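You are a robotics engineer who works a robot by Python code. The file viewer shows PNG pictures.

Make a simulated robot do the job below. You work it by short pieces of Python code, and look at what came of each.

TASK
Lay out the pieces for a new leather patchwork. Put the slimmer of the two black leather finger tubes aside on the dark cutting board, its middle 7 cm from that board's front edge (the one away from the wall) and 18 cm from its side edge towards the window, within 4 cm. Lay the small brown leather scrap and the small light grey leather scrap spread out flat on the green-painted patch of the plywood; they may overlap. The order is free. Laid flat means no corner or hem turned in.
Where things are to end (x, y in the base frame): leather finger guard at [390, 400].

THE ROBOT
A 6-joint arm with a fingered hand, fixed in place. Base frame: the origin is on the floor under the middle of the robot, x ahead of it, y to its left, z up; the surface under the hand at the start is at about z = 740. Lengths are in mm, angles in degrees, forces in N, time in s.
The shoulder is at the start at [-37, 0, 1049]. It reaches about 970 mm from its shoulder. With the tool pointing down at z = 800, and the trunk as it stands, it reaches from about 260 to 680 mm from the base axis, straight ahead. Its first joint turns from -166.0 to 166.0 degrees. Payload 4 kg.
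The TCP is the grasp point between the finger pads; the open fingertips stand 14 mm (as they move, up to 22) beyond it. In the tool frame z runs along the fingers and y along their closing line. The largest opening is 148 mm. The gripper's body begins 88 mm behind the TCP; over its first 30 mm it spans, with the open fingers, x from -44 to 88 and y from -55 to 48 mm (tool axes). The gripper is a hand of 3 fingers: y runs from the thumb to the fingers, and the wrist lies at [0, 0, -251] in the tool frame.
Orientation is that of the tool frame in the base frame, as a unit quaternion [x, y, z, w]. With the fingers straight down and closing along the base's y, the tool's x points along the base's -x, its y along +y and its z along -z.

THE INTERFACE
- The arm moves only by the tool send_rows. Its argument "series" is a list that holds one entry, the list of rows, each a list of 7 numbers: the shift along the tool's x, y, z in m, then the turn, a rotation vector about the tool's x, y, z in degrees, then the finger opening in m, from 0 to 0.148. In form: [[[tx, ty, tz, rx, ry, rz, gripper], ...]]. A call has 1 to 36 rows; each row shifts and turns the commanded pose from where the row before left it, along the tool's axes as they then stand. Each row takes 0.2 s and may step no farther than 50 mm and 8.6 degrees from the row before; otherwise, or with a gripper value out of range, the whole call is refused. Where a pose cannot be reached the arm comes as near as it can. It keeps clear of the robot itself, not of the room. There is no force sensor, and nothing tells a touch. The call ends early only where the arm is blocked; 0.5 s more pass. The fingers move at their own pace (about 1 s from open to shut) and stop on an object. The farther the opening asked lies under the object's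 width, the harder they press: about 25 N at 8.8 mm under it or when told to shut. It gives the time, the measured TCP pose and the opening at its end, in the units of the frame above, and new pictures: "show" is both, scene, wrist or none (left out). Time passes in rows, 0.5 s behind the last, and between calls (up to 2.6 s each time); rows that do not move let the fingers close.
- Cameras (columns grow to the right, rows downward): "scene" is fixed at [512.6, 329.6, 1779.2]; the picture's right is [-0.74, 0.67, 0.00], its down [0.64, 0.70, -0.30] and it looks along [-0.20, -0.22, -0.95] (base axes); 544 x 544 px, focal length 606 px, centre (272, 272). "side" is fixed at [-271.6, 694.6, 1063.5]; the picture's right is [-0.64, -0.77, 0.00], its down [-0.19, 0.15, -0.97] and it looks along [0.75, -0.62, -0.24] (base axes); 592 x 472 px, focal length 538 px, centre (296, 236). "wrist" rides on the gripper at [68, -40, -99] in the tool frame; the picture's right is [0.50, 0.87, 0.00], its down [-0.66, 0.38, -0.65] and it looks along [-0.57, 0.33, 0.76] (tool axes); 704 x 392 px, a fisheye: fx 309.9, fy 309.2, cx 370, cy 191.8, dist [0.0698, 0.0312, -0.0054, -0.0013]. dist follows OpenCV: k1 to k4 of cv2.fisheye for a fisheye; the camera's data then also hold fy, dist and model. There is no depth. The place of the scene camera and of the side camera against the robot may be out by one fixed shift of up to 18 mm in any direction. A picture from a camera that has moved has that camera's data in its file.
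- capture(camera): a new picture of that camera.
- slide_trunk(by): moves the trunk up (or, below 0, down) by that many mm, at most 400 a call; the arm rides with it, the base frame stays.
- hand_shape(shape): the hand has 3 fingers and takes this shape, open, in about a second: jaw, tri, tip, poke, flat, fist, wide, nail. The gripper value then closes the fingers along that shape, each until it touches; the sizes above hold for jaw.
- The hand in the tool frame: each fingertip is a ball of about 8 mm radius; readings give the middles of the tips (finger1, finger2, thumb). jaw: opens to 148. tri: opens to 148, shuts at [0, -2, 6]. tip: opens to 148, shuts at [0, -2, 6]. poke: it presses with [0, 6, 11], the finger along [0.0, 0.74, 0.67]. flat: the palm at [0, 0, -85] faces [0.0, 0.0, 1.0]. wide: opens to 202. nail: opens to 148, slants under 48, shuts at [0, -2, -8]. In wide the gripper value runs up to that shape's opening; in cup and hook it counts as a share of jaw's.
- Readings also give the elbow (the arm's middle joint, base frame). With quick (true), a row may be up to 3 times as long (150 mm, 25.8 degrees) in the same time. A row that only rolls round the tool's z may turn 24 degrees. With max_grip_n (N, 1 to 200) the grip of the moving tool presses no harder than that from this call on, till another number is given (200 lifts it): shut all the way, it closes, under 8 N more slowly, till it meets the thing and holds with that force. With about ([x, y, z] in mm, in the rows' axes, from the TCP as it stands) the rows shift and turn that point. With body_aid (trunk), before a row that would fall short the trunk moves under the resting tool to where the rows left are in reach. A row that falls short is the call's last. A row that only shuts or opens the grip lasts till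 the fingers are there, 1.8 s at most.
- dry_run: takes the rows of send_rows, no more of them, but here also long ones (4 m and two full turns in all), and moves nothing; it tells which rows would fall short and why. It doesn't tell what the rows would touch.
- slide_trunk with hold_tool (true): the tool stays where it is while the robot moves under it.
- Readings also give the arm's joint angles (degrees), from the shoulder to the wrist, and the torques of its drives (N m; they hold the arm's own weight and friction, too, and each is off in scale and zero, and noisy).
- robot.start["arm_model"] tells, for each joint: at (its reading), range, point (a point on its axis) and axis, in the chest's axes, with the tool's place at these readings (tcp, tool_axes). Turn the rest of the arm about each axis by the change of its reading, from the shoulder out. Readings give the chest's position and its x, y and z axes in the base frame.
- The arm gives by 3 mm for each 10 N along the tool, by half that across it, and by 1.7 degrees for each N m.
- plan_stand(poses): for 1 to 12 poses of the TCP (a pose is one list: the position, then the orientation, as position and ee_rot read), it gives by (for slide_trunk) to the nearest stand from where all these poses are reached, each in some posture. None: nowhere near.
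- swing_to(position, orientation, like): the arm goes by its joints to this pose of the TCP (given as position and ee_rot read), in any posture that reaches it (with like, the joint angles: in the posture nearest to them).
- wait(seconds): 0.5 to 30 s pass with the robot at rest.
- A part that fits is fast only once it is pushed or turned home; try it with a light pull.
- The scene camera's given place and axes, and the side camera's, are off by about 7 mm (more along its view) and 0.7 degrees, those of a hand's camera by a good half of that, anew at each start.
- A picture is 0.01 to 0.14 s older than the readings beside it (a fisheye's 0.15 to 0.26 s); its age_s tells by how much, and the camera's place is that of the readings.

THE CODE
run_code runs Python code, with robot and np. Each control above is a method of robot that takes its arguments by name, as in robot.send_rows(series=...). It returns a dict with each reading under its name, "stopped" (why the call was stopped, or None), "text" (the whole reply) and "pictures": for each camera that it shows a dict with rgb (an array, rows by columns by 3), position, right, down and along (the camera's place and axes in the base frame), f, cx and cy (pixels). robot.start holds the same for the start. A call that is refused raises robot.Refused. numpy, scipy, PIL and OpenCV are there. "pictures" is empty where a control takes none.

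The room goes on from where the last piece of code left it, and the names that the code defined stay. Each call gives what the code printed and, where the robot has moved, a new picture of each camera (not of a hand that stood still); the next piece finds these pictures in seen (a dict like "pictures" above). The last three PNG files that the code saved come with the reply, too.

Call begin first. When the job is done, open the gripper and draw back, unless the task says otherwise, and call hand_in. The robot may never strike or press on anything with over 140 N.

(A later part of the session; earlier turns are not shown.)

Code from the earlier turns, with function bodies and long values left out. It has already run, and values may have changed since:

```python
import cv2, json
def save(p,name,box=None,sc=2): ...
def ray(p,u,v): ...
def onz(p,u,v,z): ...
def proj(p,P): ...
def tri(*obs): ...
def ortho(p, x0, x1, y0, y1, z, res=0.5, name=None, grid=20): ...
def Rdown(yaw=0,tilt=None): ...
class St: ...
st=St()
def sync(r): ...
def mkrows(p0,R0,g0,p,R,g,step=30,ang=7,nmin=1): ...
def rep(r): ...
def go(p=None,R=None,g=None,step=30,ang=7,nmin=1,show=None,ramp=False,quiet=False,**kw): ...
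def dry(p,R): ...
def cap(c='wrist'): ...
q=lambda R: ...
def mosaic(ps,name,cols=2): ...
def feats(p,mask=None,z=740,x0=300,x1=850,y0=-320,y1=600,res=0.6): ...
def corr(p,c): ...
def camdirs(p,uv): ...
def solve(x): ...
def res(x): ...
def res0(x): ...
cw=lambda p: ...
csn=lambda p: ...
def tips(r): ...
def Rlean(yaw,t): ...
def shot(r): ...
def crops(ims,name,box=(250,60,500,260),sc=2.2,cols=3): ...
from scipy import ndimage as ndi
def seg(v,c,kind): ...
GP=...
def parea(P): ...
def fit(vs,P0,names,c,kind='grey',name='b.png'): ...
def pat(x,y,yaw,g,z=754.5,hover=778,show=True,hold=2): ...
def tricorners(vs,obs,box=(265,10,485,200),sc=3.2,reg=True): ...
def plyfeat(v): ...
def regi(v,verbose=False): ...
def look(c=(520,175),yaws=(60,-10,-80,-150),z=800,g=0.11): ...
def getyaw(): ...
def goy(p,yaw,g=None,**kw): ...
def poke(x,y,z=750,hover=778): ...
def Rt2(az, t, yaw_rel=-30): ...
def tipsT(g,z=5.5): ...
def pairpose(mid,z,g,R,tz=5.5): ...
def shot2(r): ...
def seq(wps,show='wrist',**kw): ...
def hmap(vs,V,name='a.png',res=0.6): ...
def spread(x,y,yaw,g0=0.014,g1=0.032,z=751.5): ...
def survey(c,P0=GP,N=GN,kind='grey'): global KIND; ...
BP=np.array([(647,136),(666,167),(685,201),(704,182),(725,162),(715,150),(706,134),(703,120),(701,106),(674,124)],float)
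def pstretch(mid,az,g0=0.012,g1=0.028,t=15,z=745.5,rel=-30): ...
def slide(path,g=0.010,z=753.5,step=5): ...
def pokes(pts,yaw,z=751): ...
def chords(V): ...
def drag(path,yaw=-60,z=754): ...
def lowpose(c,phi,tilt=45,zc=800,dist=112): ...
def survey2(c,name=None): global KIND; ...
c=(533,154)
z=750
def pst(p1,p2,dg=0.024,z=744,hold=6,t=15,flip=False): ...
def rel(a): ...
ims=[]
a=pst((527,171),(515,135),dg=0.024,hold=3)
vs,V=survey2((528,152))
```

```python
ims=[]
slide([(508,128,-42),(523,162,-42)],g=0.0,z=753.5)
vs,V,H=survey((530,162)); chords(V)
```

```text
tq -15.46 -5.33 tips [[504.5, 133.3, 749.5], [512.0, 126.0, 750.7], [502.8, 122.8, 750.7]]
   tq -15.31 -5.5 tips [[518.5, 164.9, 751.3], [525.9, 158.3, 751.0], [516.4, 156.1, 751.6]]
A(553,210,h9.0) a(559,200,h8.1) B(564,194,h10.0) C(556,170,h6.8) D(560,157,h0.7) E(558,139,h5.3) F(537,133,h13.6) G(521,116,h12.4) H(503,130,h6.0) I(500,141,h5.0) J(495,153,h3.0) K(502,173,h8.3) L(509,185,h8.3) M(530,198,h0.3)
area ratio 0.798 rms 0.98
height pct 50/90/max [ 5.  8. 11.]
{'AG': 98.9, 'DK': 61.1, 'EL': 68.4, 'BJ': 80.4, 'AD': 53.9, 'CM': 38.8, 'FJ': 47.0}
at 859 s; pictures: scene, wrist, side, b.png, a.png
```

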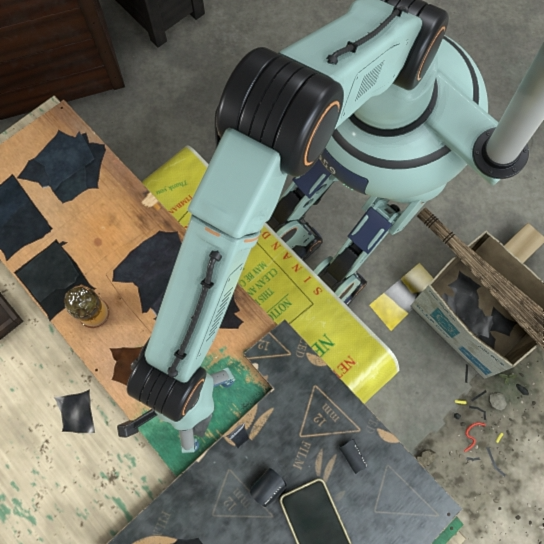

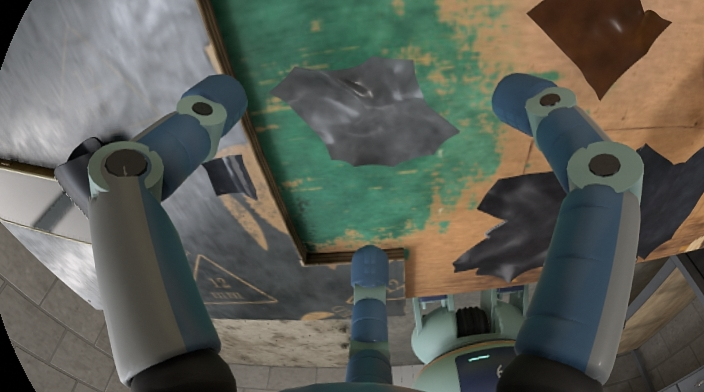

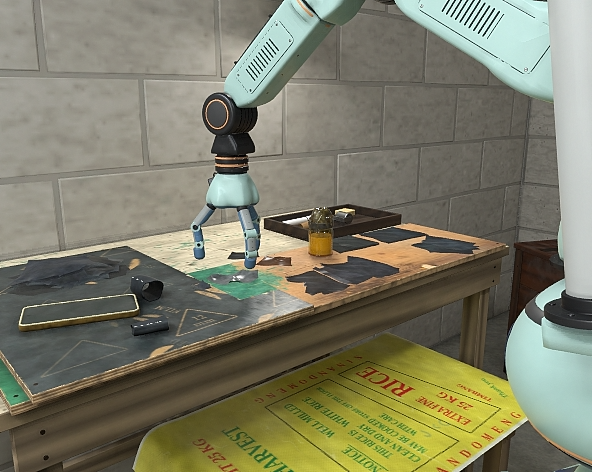

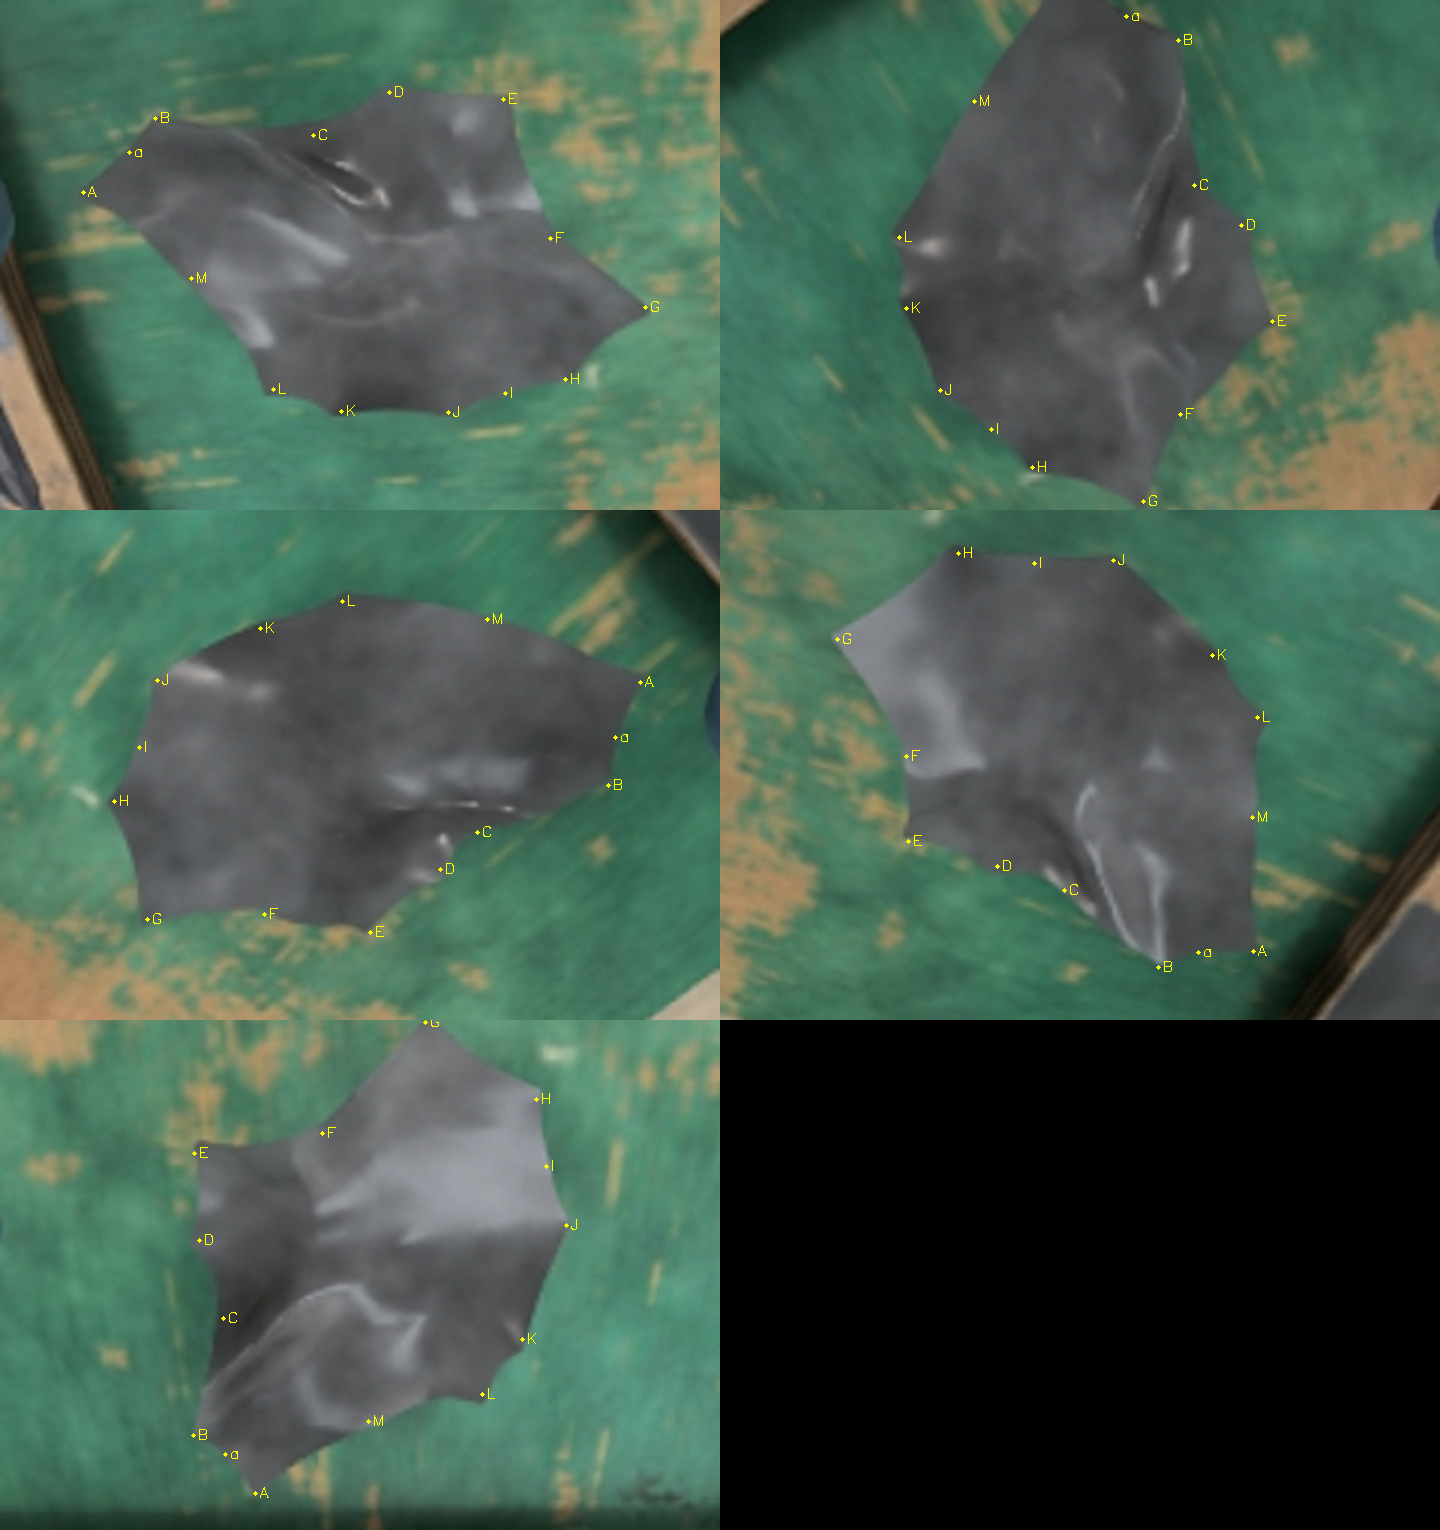

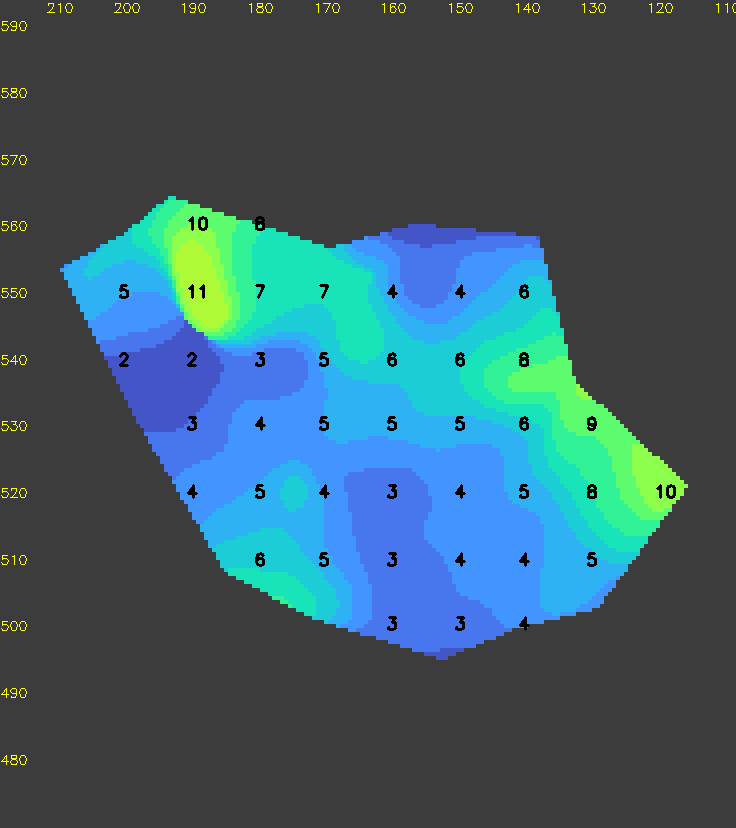

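```python
def rel(a,dz=1.5,n=6):
    mid,R,g1,z,az=a
    seq([(pairpose(mid,z+dz*n,g1,R),g1,n),(pairpose(mid,778,g1+.01,R),g1+.01,3)])
    go([mid[0],mid[1],800],Rdown(az-30),quiet=True)
ims=[]
a=pst((550,152),(531,175),dg=0.028,hold=15,z=743.5)
rel(a)
vs,V=survey2((530,160))
crops(ims,'a.png',box=(220,30,520,230),sc=3,cols=1)
```

```text
tq -16.47 -4.86 tips [[546.8, 146.6, 750.3], [512.6, 142.0, 756.2], [524.9, 173.6, 750.5]]
   start 29.8 now 34.8 nominal 54.2 t 867.4
A(550,208,h10.9) a(553,201,h10.3) B(560,191,h14.2) C(553,169,h9.6) D(558,154,h3.0) E(555,136,h2.1) F(534,131,h12.3) G(518,114,h11.9) H(499,128,h5.5) I(497,140,h4.3) J(492,151,h2.2) K(498,171,h6.7) L(505,184,h7.4) M(527,196,h0.7)
area ratio 0.801 rms 0.95
{'AG': 99.2, 'DK': 62.6, 'EL': 69.5, 'BJ': 79.6, 'AD': 55.1, 'CM': 38.3, 'FJ': 47.2}
at 881 s; pictures: scene, wrist, side, b.png, a.png
```

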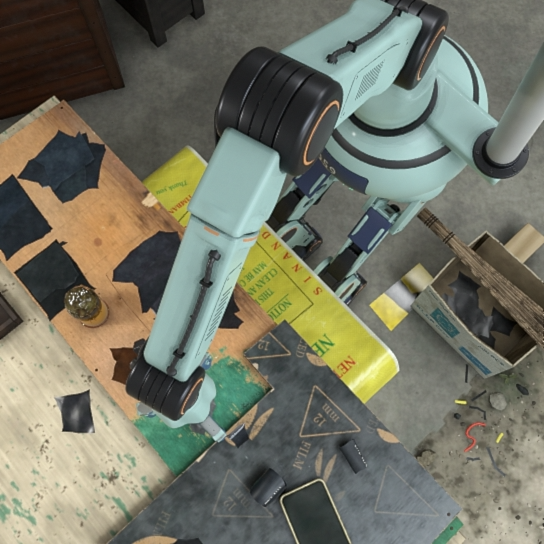

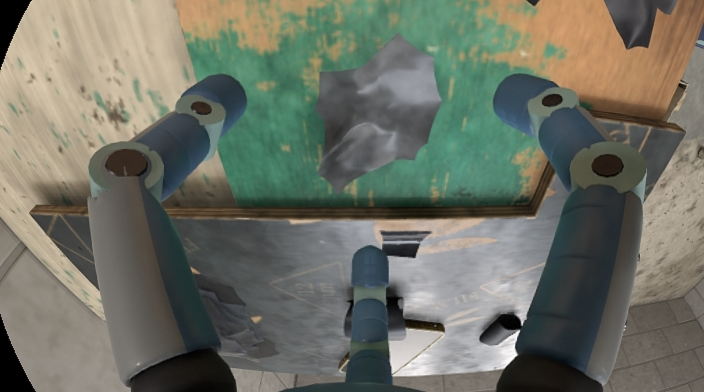

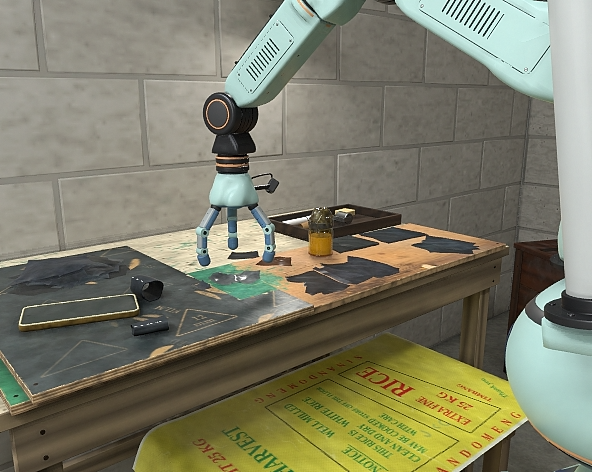

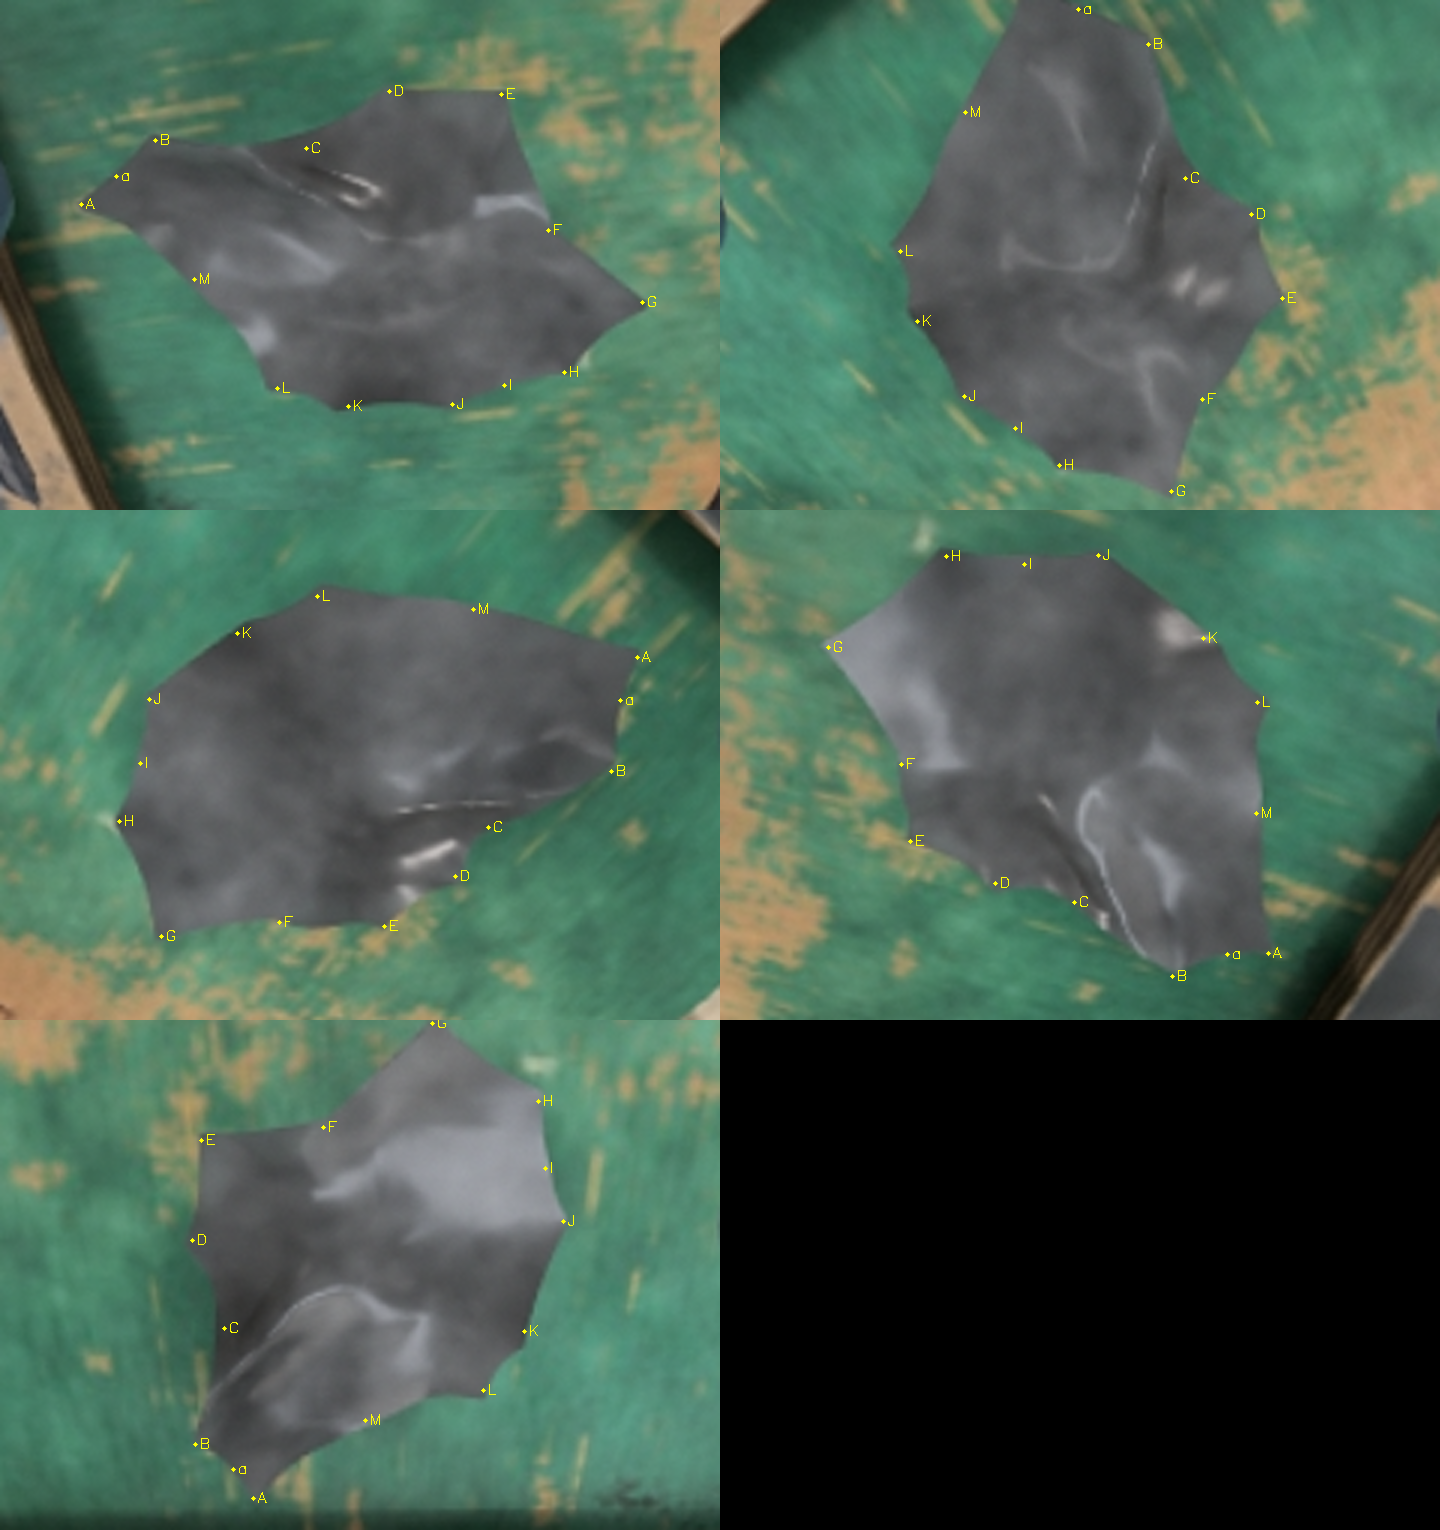

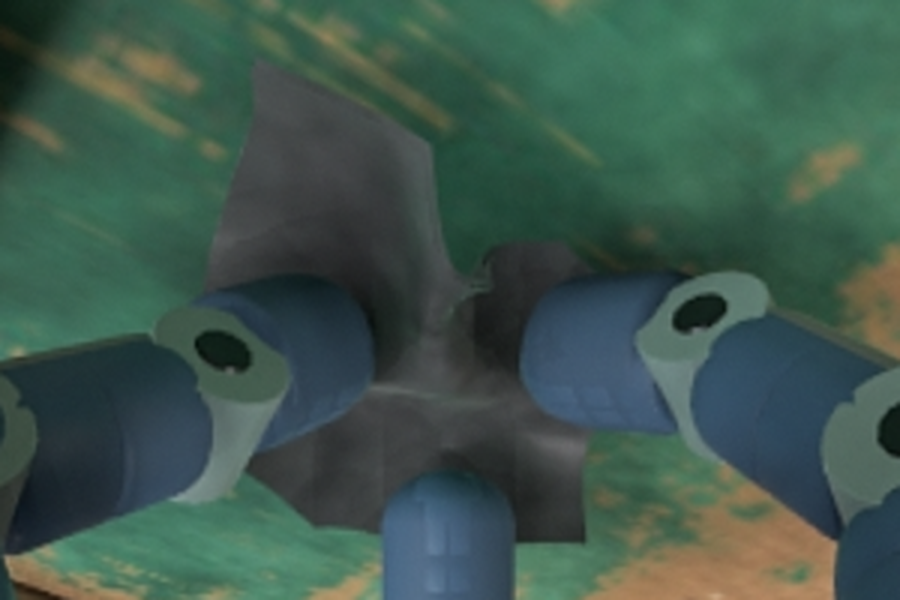

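```python
def test(mg):
    mid=np.array([595,165.]);az=0;t=15;g0=0.016;dg=0.026;z=744.5
    R=Rt2(az+180-360,t,-30);g1=g0+dg
    goy([mid[0],mid[1],800],az-210,g=g0,max_grip_n=mg)
    go(pairpose(mid,778,g0,R),R,nmin=4,quiet=True)
    go(pairpose(mid,768,g0,R),step=5,quiet=True)
    P=lambda zz,g:(pairpose(mid,zz,g,R),g)
    def pr(r,l):
        T=tips(r);print(mg,l,round(r['clock'],1),'d',round(np.linalg.norm(T[0]-T[2]),1),'gap',r['finger_gap'],'tq',r['joint torques'][1],np.round(T[:,2],1))
    r=seq([(*P(751,g0),5),(*P(z,g0+.005),1),(*P(z,g0+dg*.6),1),(*P(z,g1),1)],show='none');pr(r,'open')
    for i in range(4):
        r=robot.wait(seconds=0.7);pr(r,'wait')
    r=seq([(*P(z,g1),3)],show='none');pr(r,'rows')
    r=robot.wait(seconds=1);pr(r,'wait')
    rel((mid,R,g1,z,-180))
test(200);test(1)
```

```text
200 open 893.0 d 52.5 gap 50.1 tq -16.06 [749.7 758.4 751. ]
200 wait 893.7 d 38.1 gap 36.5 tq -18.07 [749.3 757.2 750.1]
200 wait 894.4 d 48.7 gap 42.3 tq -15.36 [751.3 759.9 750.8]
200 wait 895.1 d 50.5 gap 42.7 tq -14.51 [749.1 759.4 748.9]
200 wait 895.8 d 50.5 gap 41.9 tq -14.03 [749.5 759.8 749.3]
200 rows 896.7 d 50.5 gap 42.5 tq -14.04 [749.4 759.6 749. ]
200 wait 897.7 d 50.5 gap 42.4 tq -14.11 [749.3 759.6 749. ]
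1 open 906.4 d 51.9 gap 48.2 tq -16.17 [749.7 758.5 749.9]
1 wait 907.1 d 52.0 gap 45.7 tq -15.57 [750.  758.9 749.3]
1 wait 907.8 d 52.0 gap 45.7 tq -15.54 [750.  758.9 749.3]
1 wait 908.5 d 52.0 gap 45.7 tq -15.57 [750.  758.9 749.3]
1 wait 909.2 d 52.0 gap 45.7 tq -15.62 [750.  758.9 749.3]
1 rows 909.8 d 52.0 gap 45.7 tq -15.72 [750.  758.9 749.3]
1 wait 910.8 d 52.0 gap 45.7 tq -15.71 [750.  758.9 749.3]
at 914 s; pictures: scene, wrist, side
```

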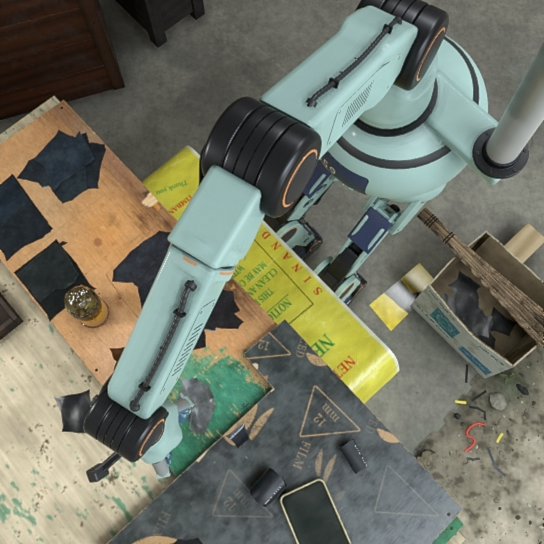

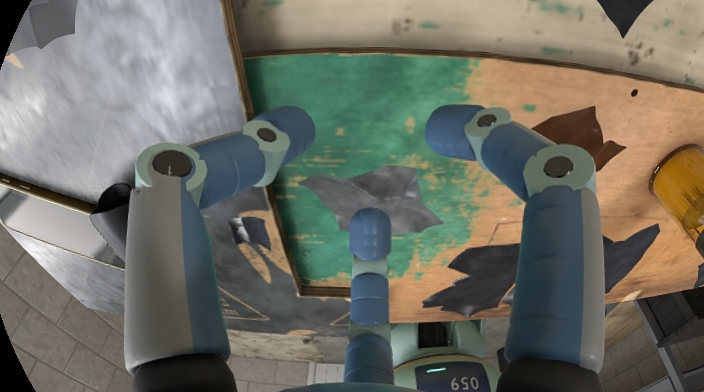

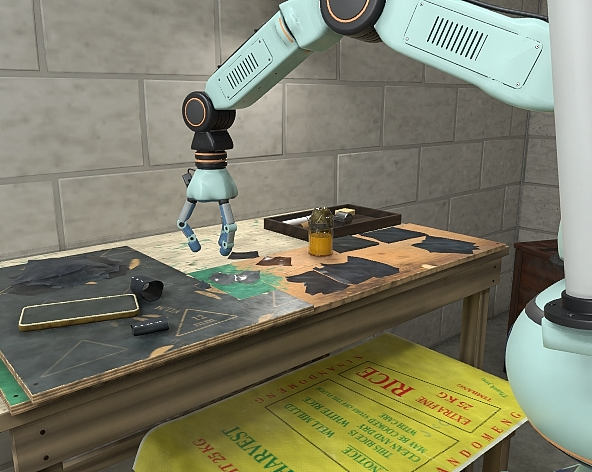

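```python
ims=[]
a=pst((548,150),(530,174),dg=0.026,hold=1,z=743.5)
r=robot.wait(seconds=10);shot2(r)
rel(a)
vs,V=survey2((530,160))
crops(ims,'a.png',box=(220,30,520,230),sc=2.4,cols=2)
```

```text
tq -15.57 -4.76 tips [[552.1, 144.0, 750.3], [505.1, 135.7, 758.8], [525.8, 176.0, 750.7]]
   start 30.0 now 41.4 nominal 52.6 t 920.0
   tq -15.01 -3.97 tips [[550.0, 144.5, 750.2], [507.8, 136.9, 757.5], [524.8, 175.4, 750.9]]
A(545,215,h8.7) a(549,207,h8.8) B(555,198,h12.0) C(548,175,h7.1) D(552,160,h3.2) E(549,142,h3.2) F(527,138,h13.8) G(511,122,h14.1) H(494,135,h5.5) I(491,147,h5.4) J(487,158,h1.9) K(493,178,h7.0) L(499,191,h7.3) M(522,203,h0.6)
area ratio 0.8 rms 0.91
{'AG': 99.0, 'DK': 62.7, 'EL': 69.5, 'BJ': 79.6, 'AD': 55.7, 'CM': 38.5, 'FJ': 46.3}
at 943 s; pictures: scene, wrist, side, b.png, a.png
```

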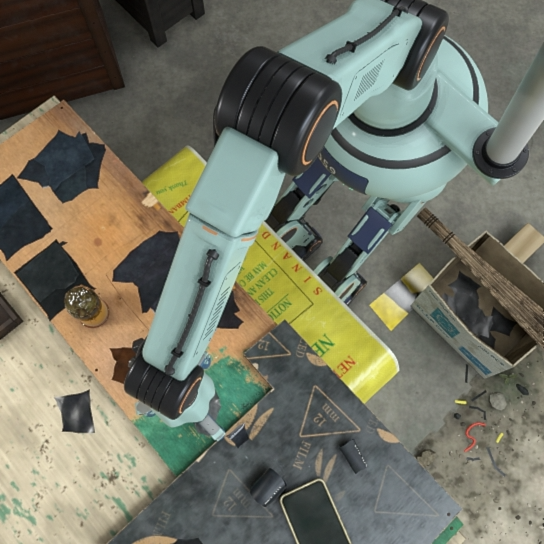

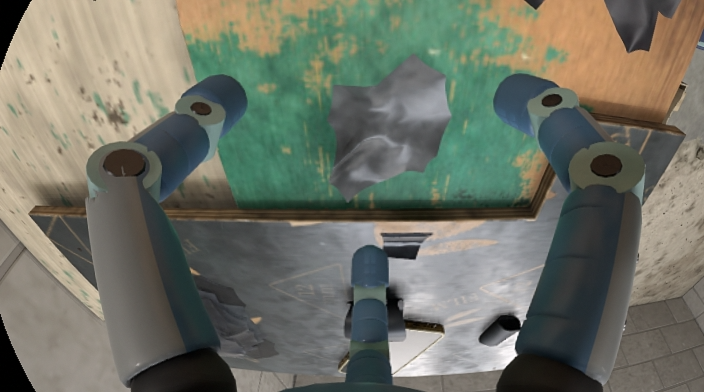

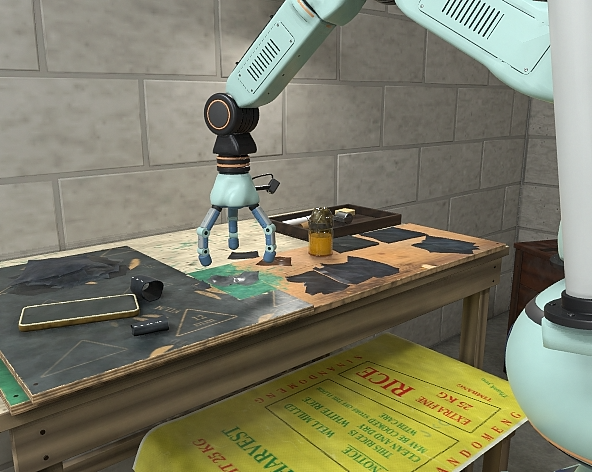

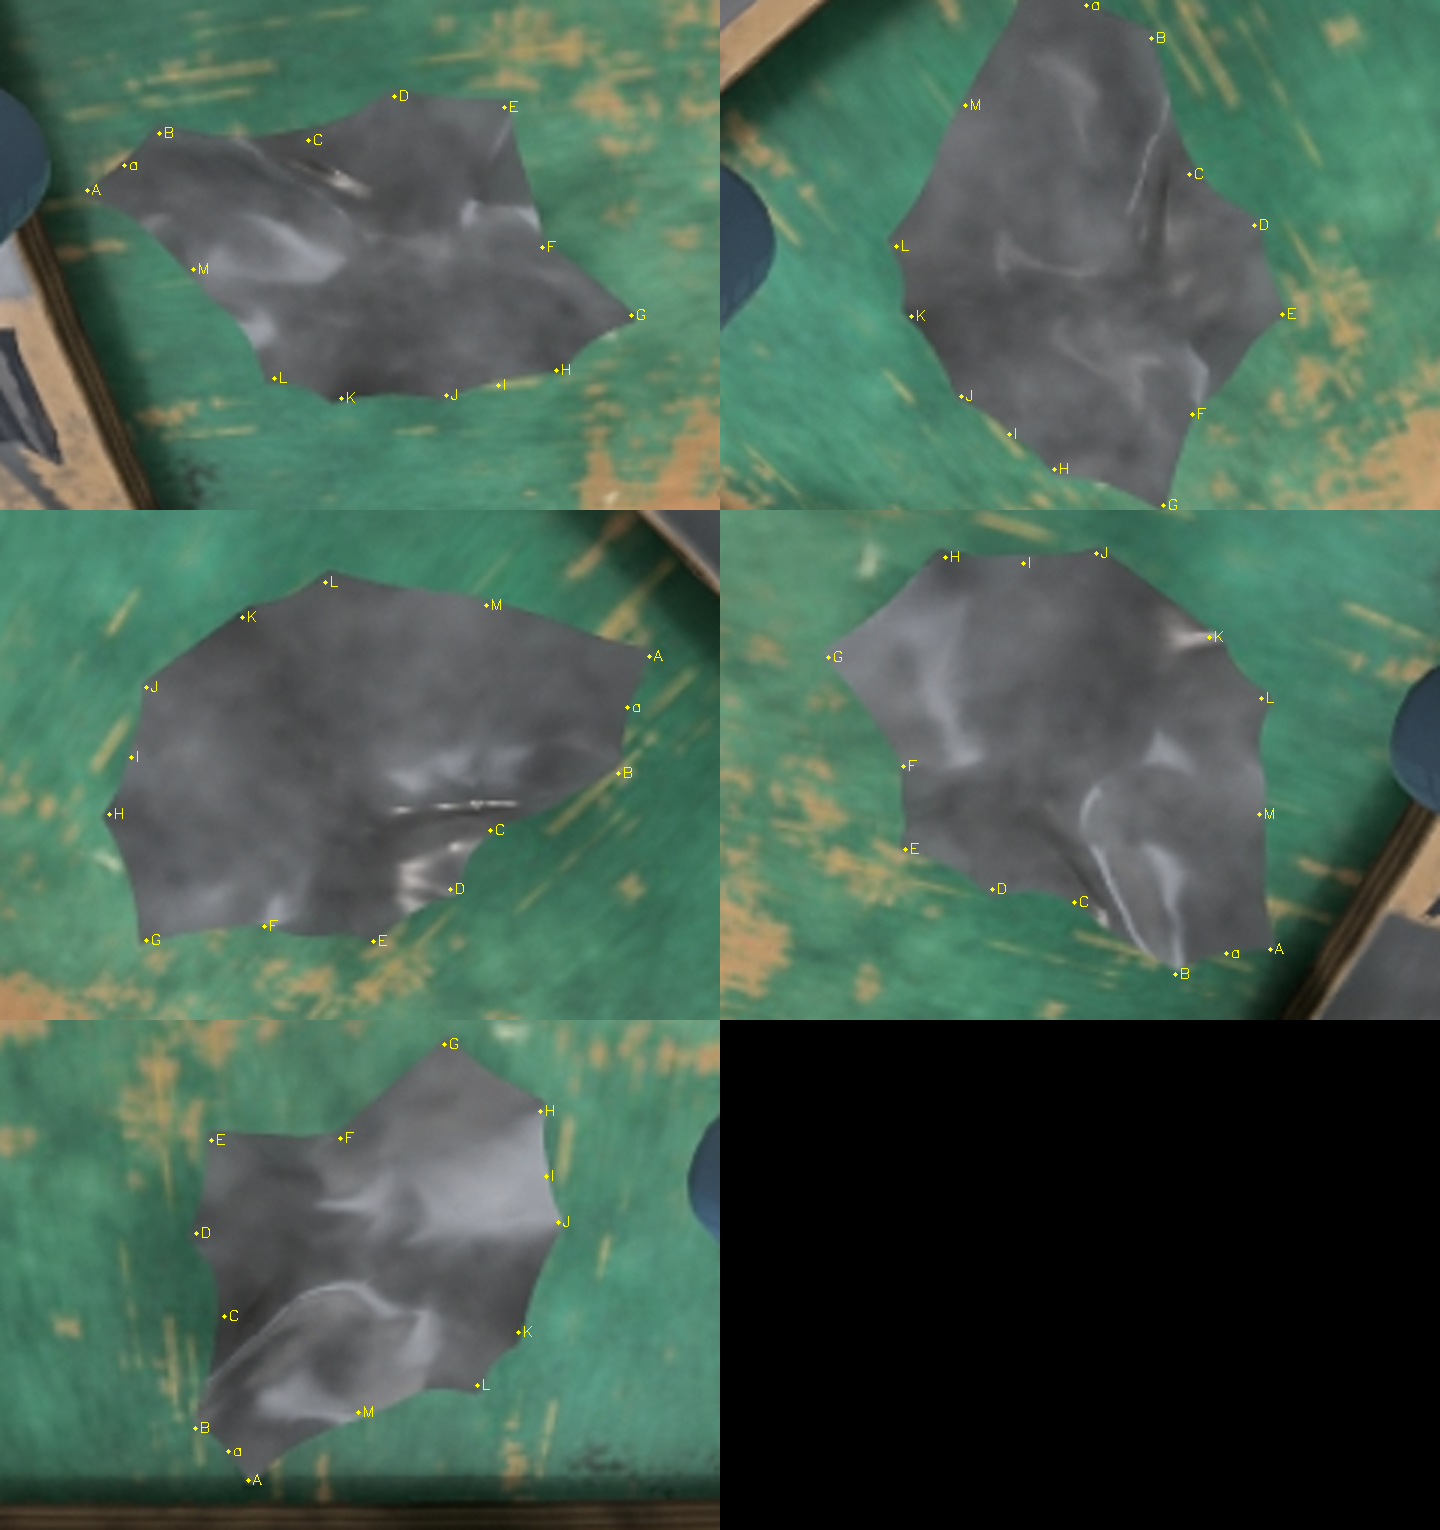

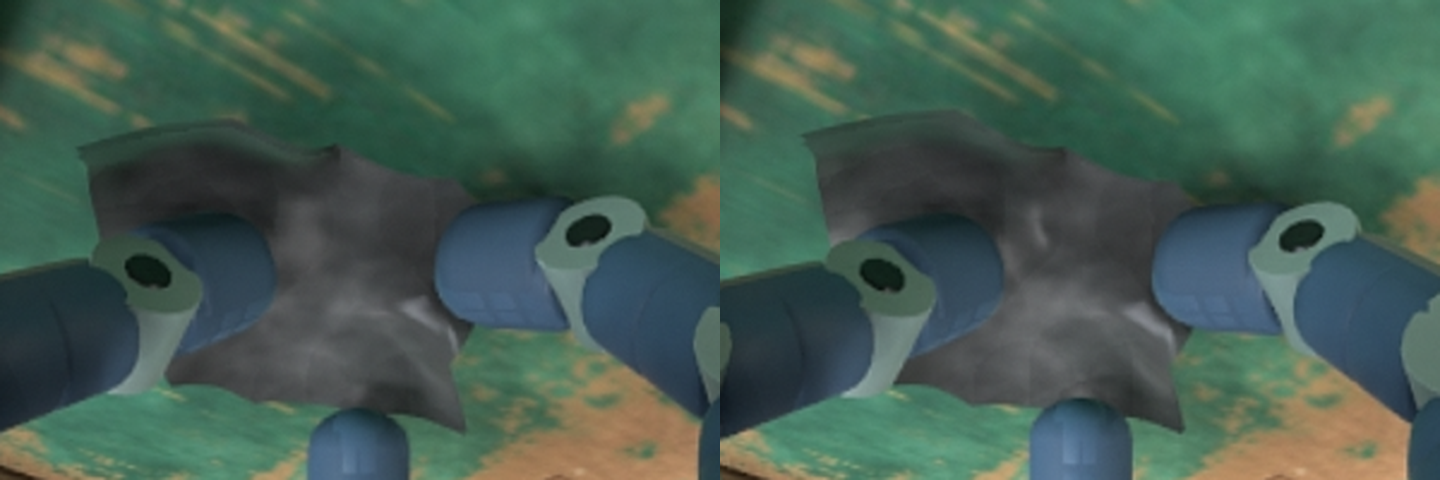

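```python
go([530,160,860],quiet=True)
goy([430,-60,900],-20)
s1=cap('scene'); s0=robot.start['pictures']['scene']
a0=csn(s0); a1=csn(s1)
c0=GP.mean(0);c1=V.mean(0)
o=[ortho(a0,c0[0]-70,c0[0]+70,c0[1]-70,c0[1]+70,742,0.25,None,20),ortho(a1,c1[0]-70,c1[0]+70,c1[1]-70,c1[1]+70,745,0.25,None,20)]
cb=BP.mean(0)
o+=[ortho(a0,cb[0]-70,cb[0]+70,cb[1]-70,cb[1]+70,730,0.25,None,20),ortho(a1,500,640,-40,100,742,0.25,None,20)]
def dp(im,P,c):
    pts=np.stack([(c[1]+70-P[:,1])/.25,(c[0]+70-P[:,0])/.25],1).astype(np.int32)
    for q in pts: cv2.circle(im,tuple(map(int,q)),2,(255,255,255),-1)
dp(o[0],GP,c0);dp(o[1],V,c1);dp(o[2],BP,cb)
mosaic([i[:560,:560] for i in o],'a.png',2)
print(parea(GP),parea(V),parea(BP))
```

```text
5051.875 4043.774626247836 3565.0
at 947 s; pictures: scene, wrist, side, a.png
```

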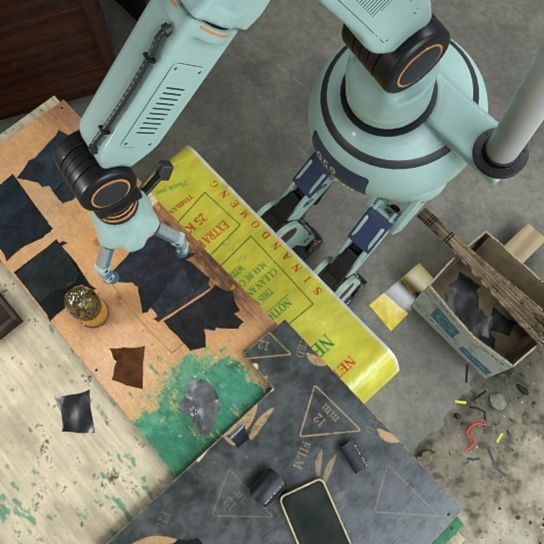

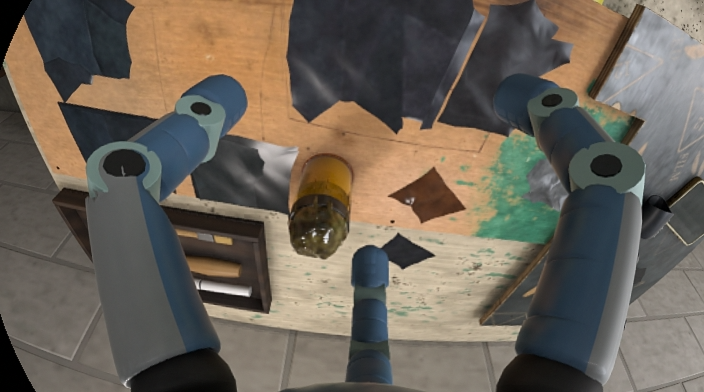

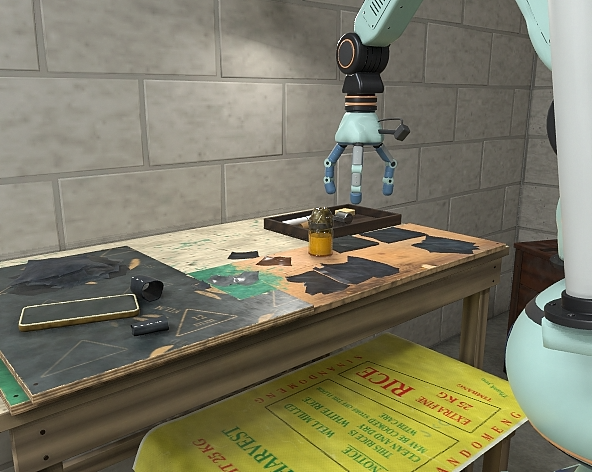

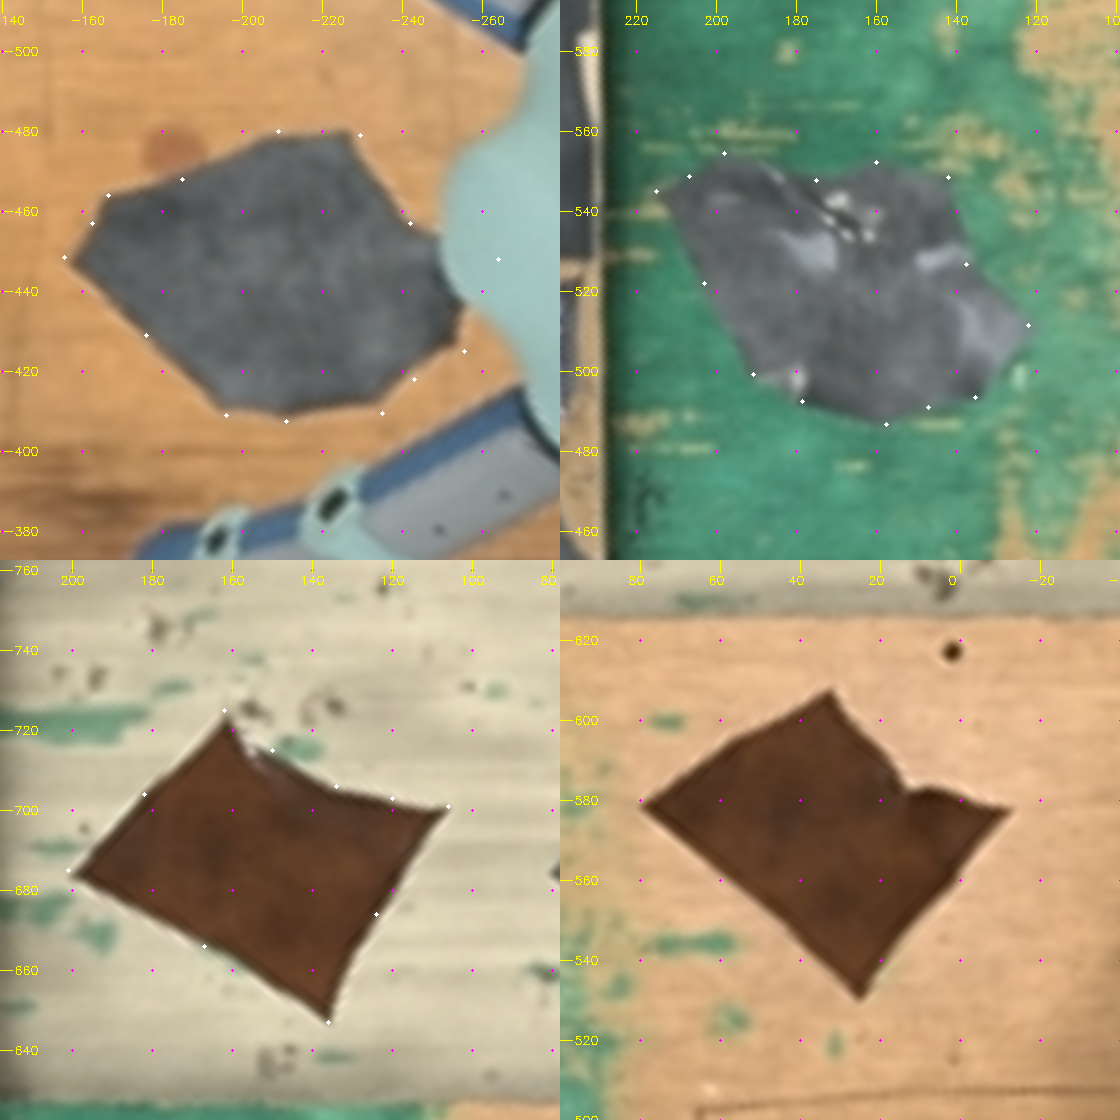

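```python
def areaof(p,c,z,f,extra=None):
    im=ortho(p,c[0]-70,c[0]+70,c[1]-70,c[1]+70,z,0.25,None,0).astype(float)[:560,:560]
    m=f(im); 
    if extra is not None: m=extra(m)
    m=cv2.morphologyEx(m.astype(np.uint8),cv2.MORPH_OPEN,np.ones((5,5),np.uint8))
    lab,n=ndi.label(m);m=ndi.binary_fill_holes(lab==lab[280,280])
    o=im.astype(np.uint8).copy();cv2.drawContours(o,cv2.findContours(m.astype(np.uint8),cv2.RETR_EXTERNAL,cv2.CHAIN_APPROX_NONE)[0],-1,(255,255,0),1)
    return m.sum()/16,o
def ex(m):
    t=np.zeros(m.shape,np.uint8);P=c0+(GP-c0)*1.06
    cv2.fillPoly(t,[np.stack([(c0[1]+70-P[:,1])/.25,(c0[0]+70-P[:,0])/.25],1).astype(np.int32)],1)
    m=m&(t>0)
    t=np.zeros(m.shape,np.uint8);P=np.array([[455.5,-241],[446.5,-261.5],[427,-253],[440,-230]])
    m[:,int((c0[1]+70+243)/.25):]=False
    P=np.array([[455.5,-242],[446.5,-262],[427,-253],[420,-242]])
    cv2.fillPoly(t,[np.stack([(c0[1]+70-P[:,1])/.25,(c0[0]+70-P[:,0])/.25],1).astype(np.int32)],1)
    return m|(t>0)
A0,o0=areaof(a0,c0,742,lambda i:i[...,0]<140,ex)
A1,o1=areaof(a1,c1,745,lambda i:((i[...,1]-i[...,0])<28)&((i[...,0]-i[...,2])<12))
B0,o2=areaof(a0,cb,730,lambda i:i[...,1]<125)
B1,o3=areaof(a1,(570,30),742,lambda i:i[...,1]<115)
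print(A0,A1,A1/A0,B0,B1,B1/B0)
mosaic([o0,o1,o2,o3],'a.png',2)
```

```text
4736.3125 4154.0 0.8770536150222351 3395.4375 3282.75 0.9668120823899718
at 947 s; pictures: a.png
```

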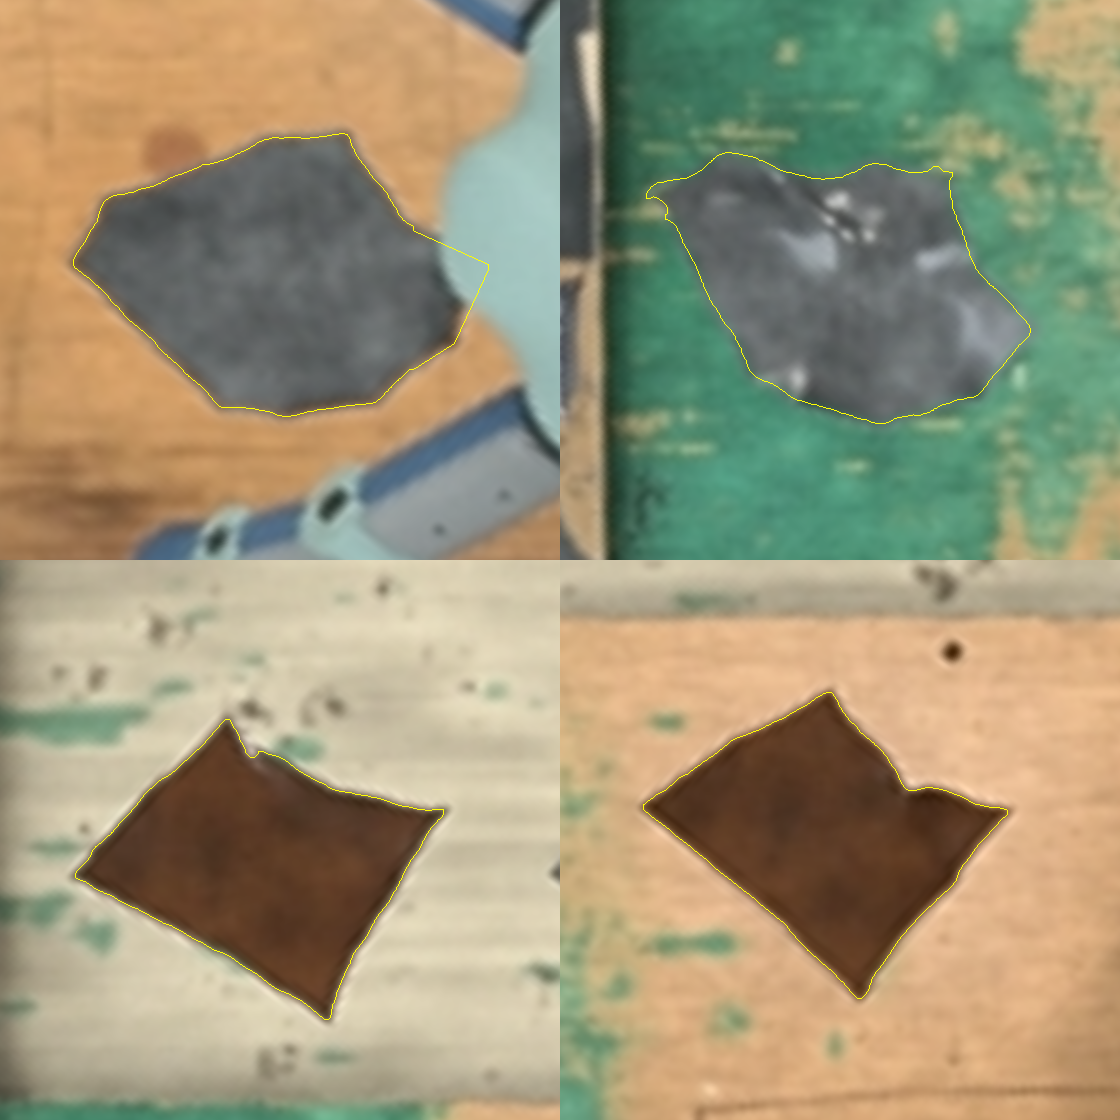

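```python
import linecache
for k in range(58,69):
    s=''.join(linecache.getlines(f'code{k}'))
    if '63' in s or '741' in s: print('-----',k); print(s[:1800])
print(st.last['text'][:400])
```

```text
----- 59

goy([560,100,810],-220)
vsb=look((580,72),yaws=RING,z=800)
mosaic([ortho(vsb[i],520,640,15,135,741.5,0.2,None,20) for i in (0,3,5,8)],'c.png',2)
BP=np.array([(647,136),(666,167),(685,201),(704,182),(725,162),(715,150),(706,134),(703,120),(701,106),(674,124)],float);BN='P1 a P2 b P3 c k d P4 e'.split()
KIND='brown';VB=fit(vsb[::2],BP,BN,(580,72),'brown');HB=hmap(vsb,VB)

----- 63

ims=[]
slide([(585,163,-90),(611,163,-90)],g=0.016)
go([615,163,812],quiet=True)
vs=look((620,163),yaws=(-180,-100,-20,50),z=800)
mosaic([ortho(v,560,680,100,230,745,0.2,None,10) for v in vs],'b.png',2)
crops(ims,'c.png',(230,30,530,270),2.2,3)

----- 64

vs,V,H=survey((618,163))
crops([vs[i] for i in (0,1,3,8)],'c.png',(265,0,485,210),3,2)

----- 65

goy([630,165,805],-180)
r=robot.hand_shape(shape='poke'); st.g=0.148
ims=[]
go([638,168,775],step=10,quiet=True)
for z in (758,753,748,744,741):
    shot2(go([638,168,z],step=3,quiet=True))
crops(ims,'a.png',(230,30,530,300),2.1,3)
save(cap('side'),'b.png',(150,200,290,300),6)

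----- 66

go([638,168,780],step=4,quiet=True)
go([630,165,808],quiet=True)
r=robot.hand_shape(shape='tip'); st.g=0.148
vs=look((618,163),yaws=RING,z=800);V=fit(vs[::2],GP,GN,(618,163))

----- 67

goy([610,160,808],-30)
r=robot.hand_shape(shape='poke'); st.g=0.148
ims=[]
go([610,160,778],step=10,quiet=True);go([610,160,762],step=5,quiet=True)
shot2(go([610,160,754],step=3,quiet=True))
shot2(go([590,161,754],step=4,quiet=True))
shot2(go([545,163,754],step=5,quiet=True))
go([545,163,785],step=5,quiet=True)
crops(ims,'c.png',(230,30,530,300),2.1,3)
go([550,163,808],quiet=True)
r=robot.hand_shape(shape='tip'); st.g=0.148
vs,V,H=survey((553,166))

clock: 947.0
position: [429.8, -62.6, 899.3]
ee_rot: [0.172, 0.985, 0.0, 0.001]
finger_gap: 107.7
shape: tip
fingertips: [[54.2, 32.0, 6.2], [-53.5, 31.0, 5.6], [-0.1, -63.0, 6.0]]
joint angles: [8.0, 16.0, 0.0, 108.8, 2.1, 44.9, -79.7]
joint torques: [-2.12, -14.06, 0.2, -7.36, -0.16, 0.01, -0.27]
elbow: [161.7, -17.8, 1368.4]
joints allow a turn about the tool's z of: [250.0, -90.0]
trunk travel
at 947 s; pictures: none, as the robot has not moved
```

```python
ims=[]
goy([500,120,860],-62)
slide([(513,165,-62),(575,160,-40)],g=0.0,z=753.5)
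vs,V,H=survey((582,163)); chords(V)
mosaic([ortho(vs[i],535,635,105,220,747,0.2,None,10) for i in (0,3,5,8)],'c.png',2)
```

```text
tq -14.37 -3.95 tips [[512.3, 174.2, 749.4], [520.9, 157.6, 749.5], [507.0, 161.4, 749.8]]
   tq -16.03 -6.12 tips [[566.8, 167.5, 749.3], [578.8, 156.6, 750.0], [568.9, 155.0, 751.0]]
A(578,217,h7.9) a(587,210,h6.7) B(594,206,h8.3) C(597,182,h4.9) D(607,170,h1.5) E(611,152,h5.1) F(592,142,h17.6) G(586,121,h17.1) H(566,124,h5.2) I(558,134,h2.8) J(550,141,h1.6) K(546,162,h9.4) L(547,175,h12.1) M(560,195,h2.3)
area ratio 0.772 rms 0.94
height pct 50/90/max [ 5.  9. 14.]
{'AG': 96.8, 'DK': 62.2, 'EL': 68.2, 'BJ': 79.6, 'AD': 55.4, 'CM': 39.5, 'FJ': 45.5}
at 972 s; pictures: scene, wrist, side, b.png, a.png, c.png
```

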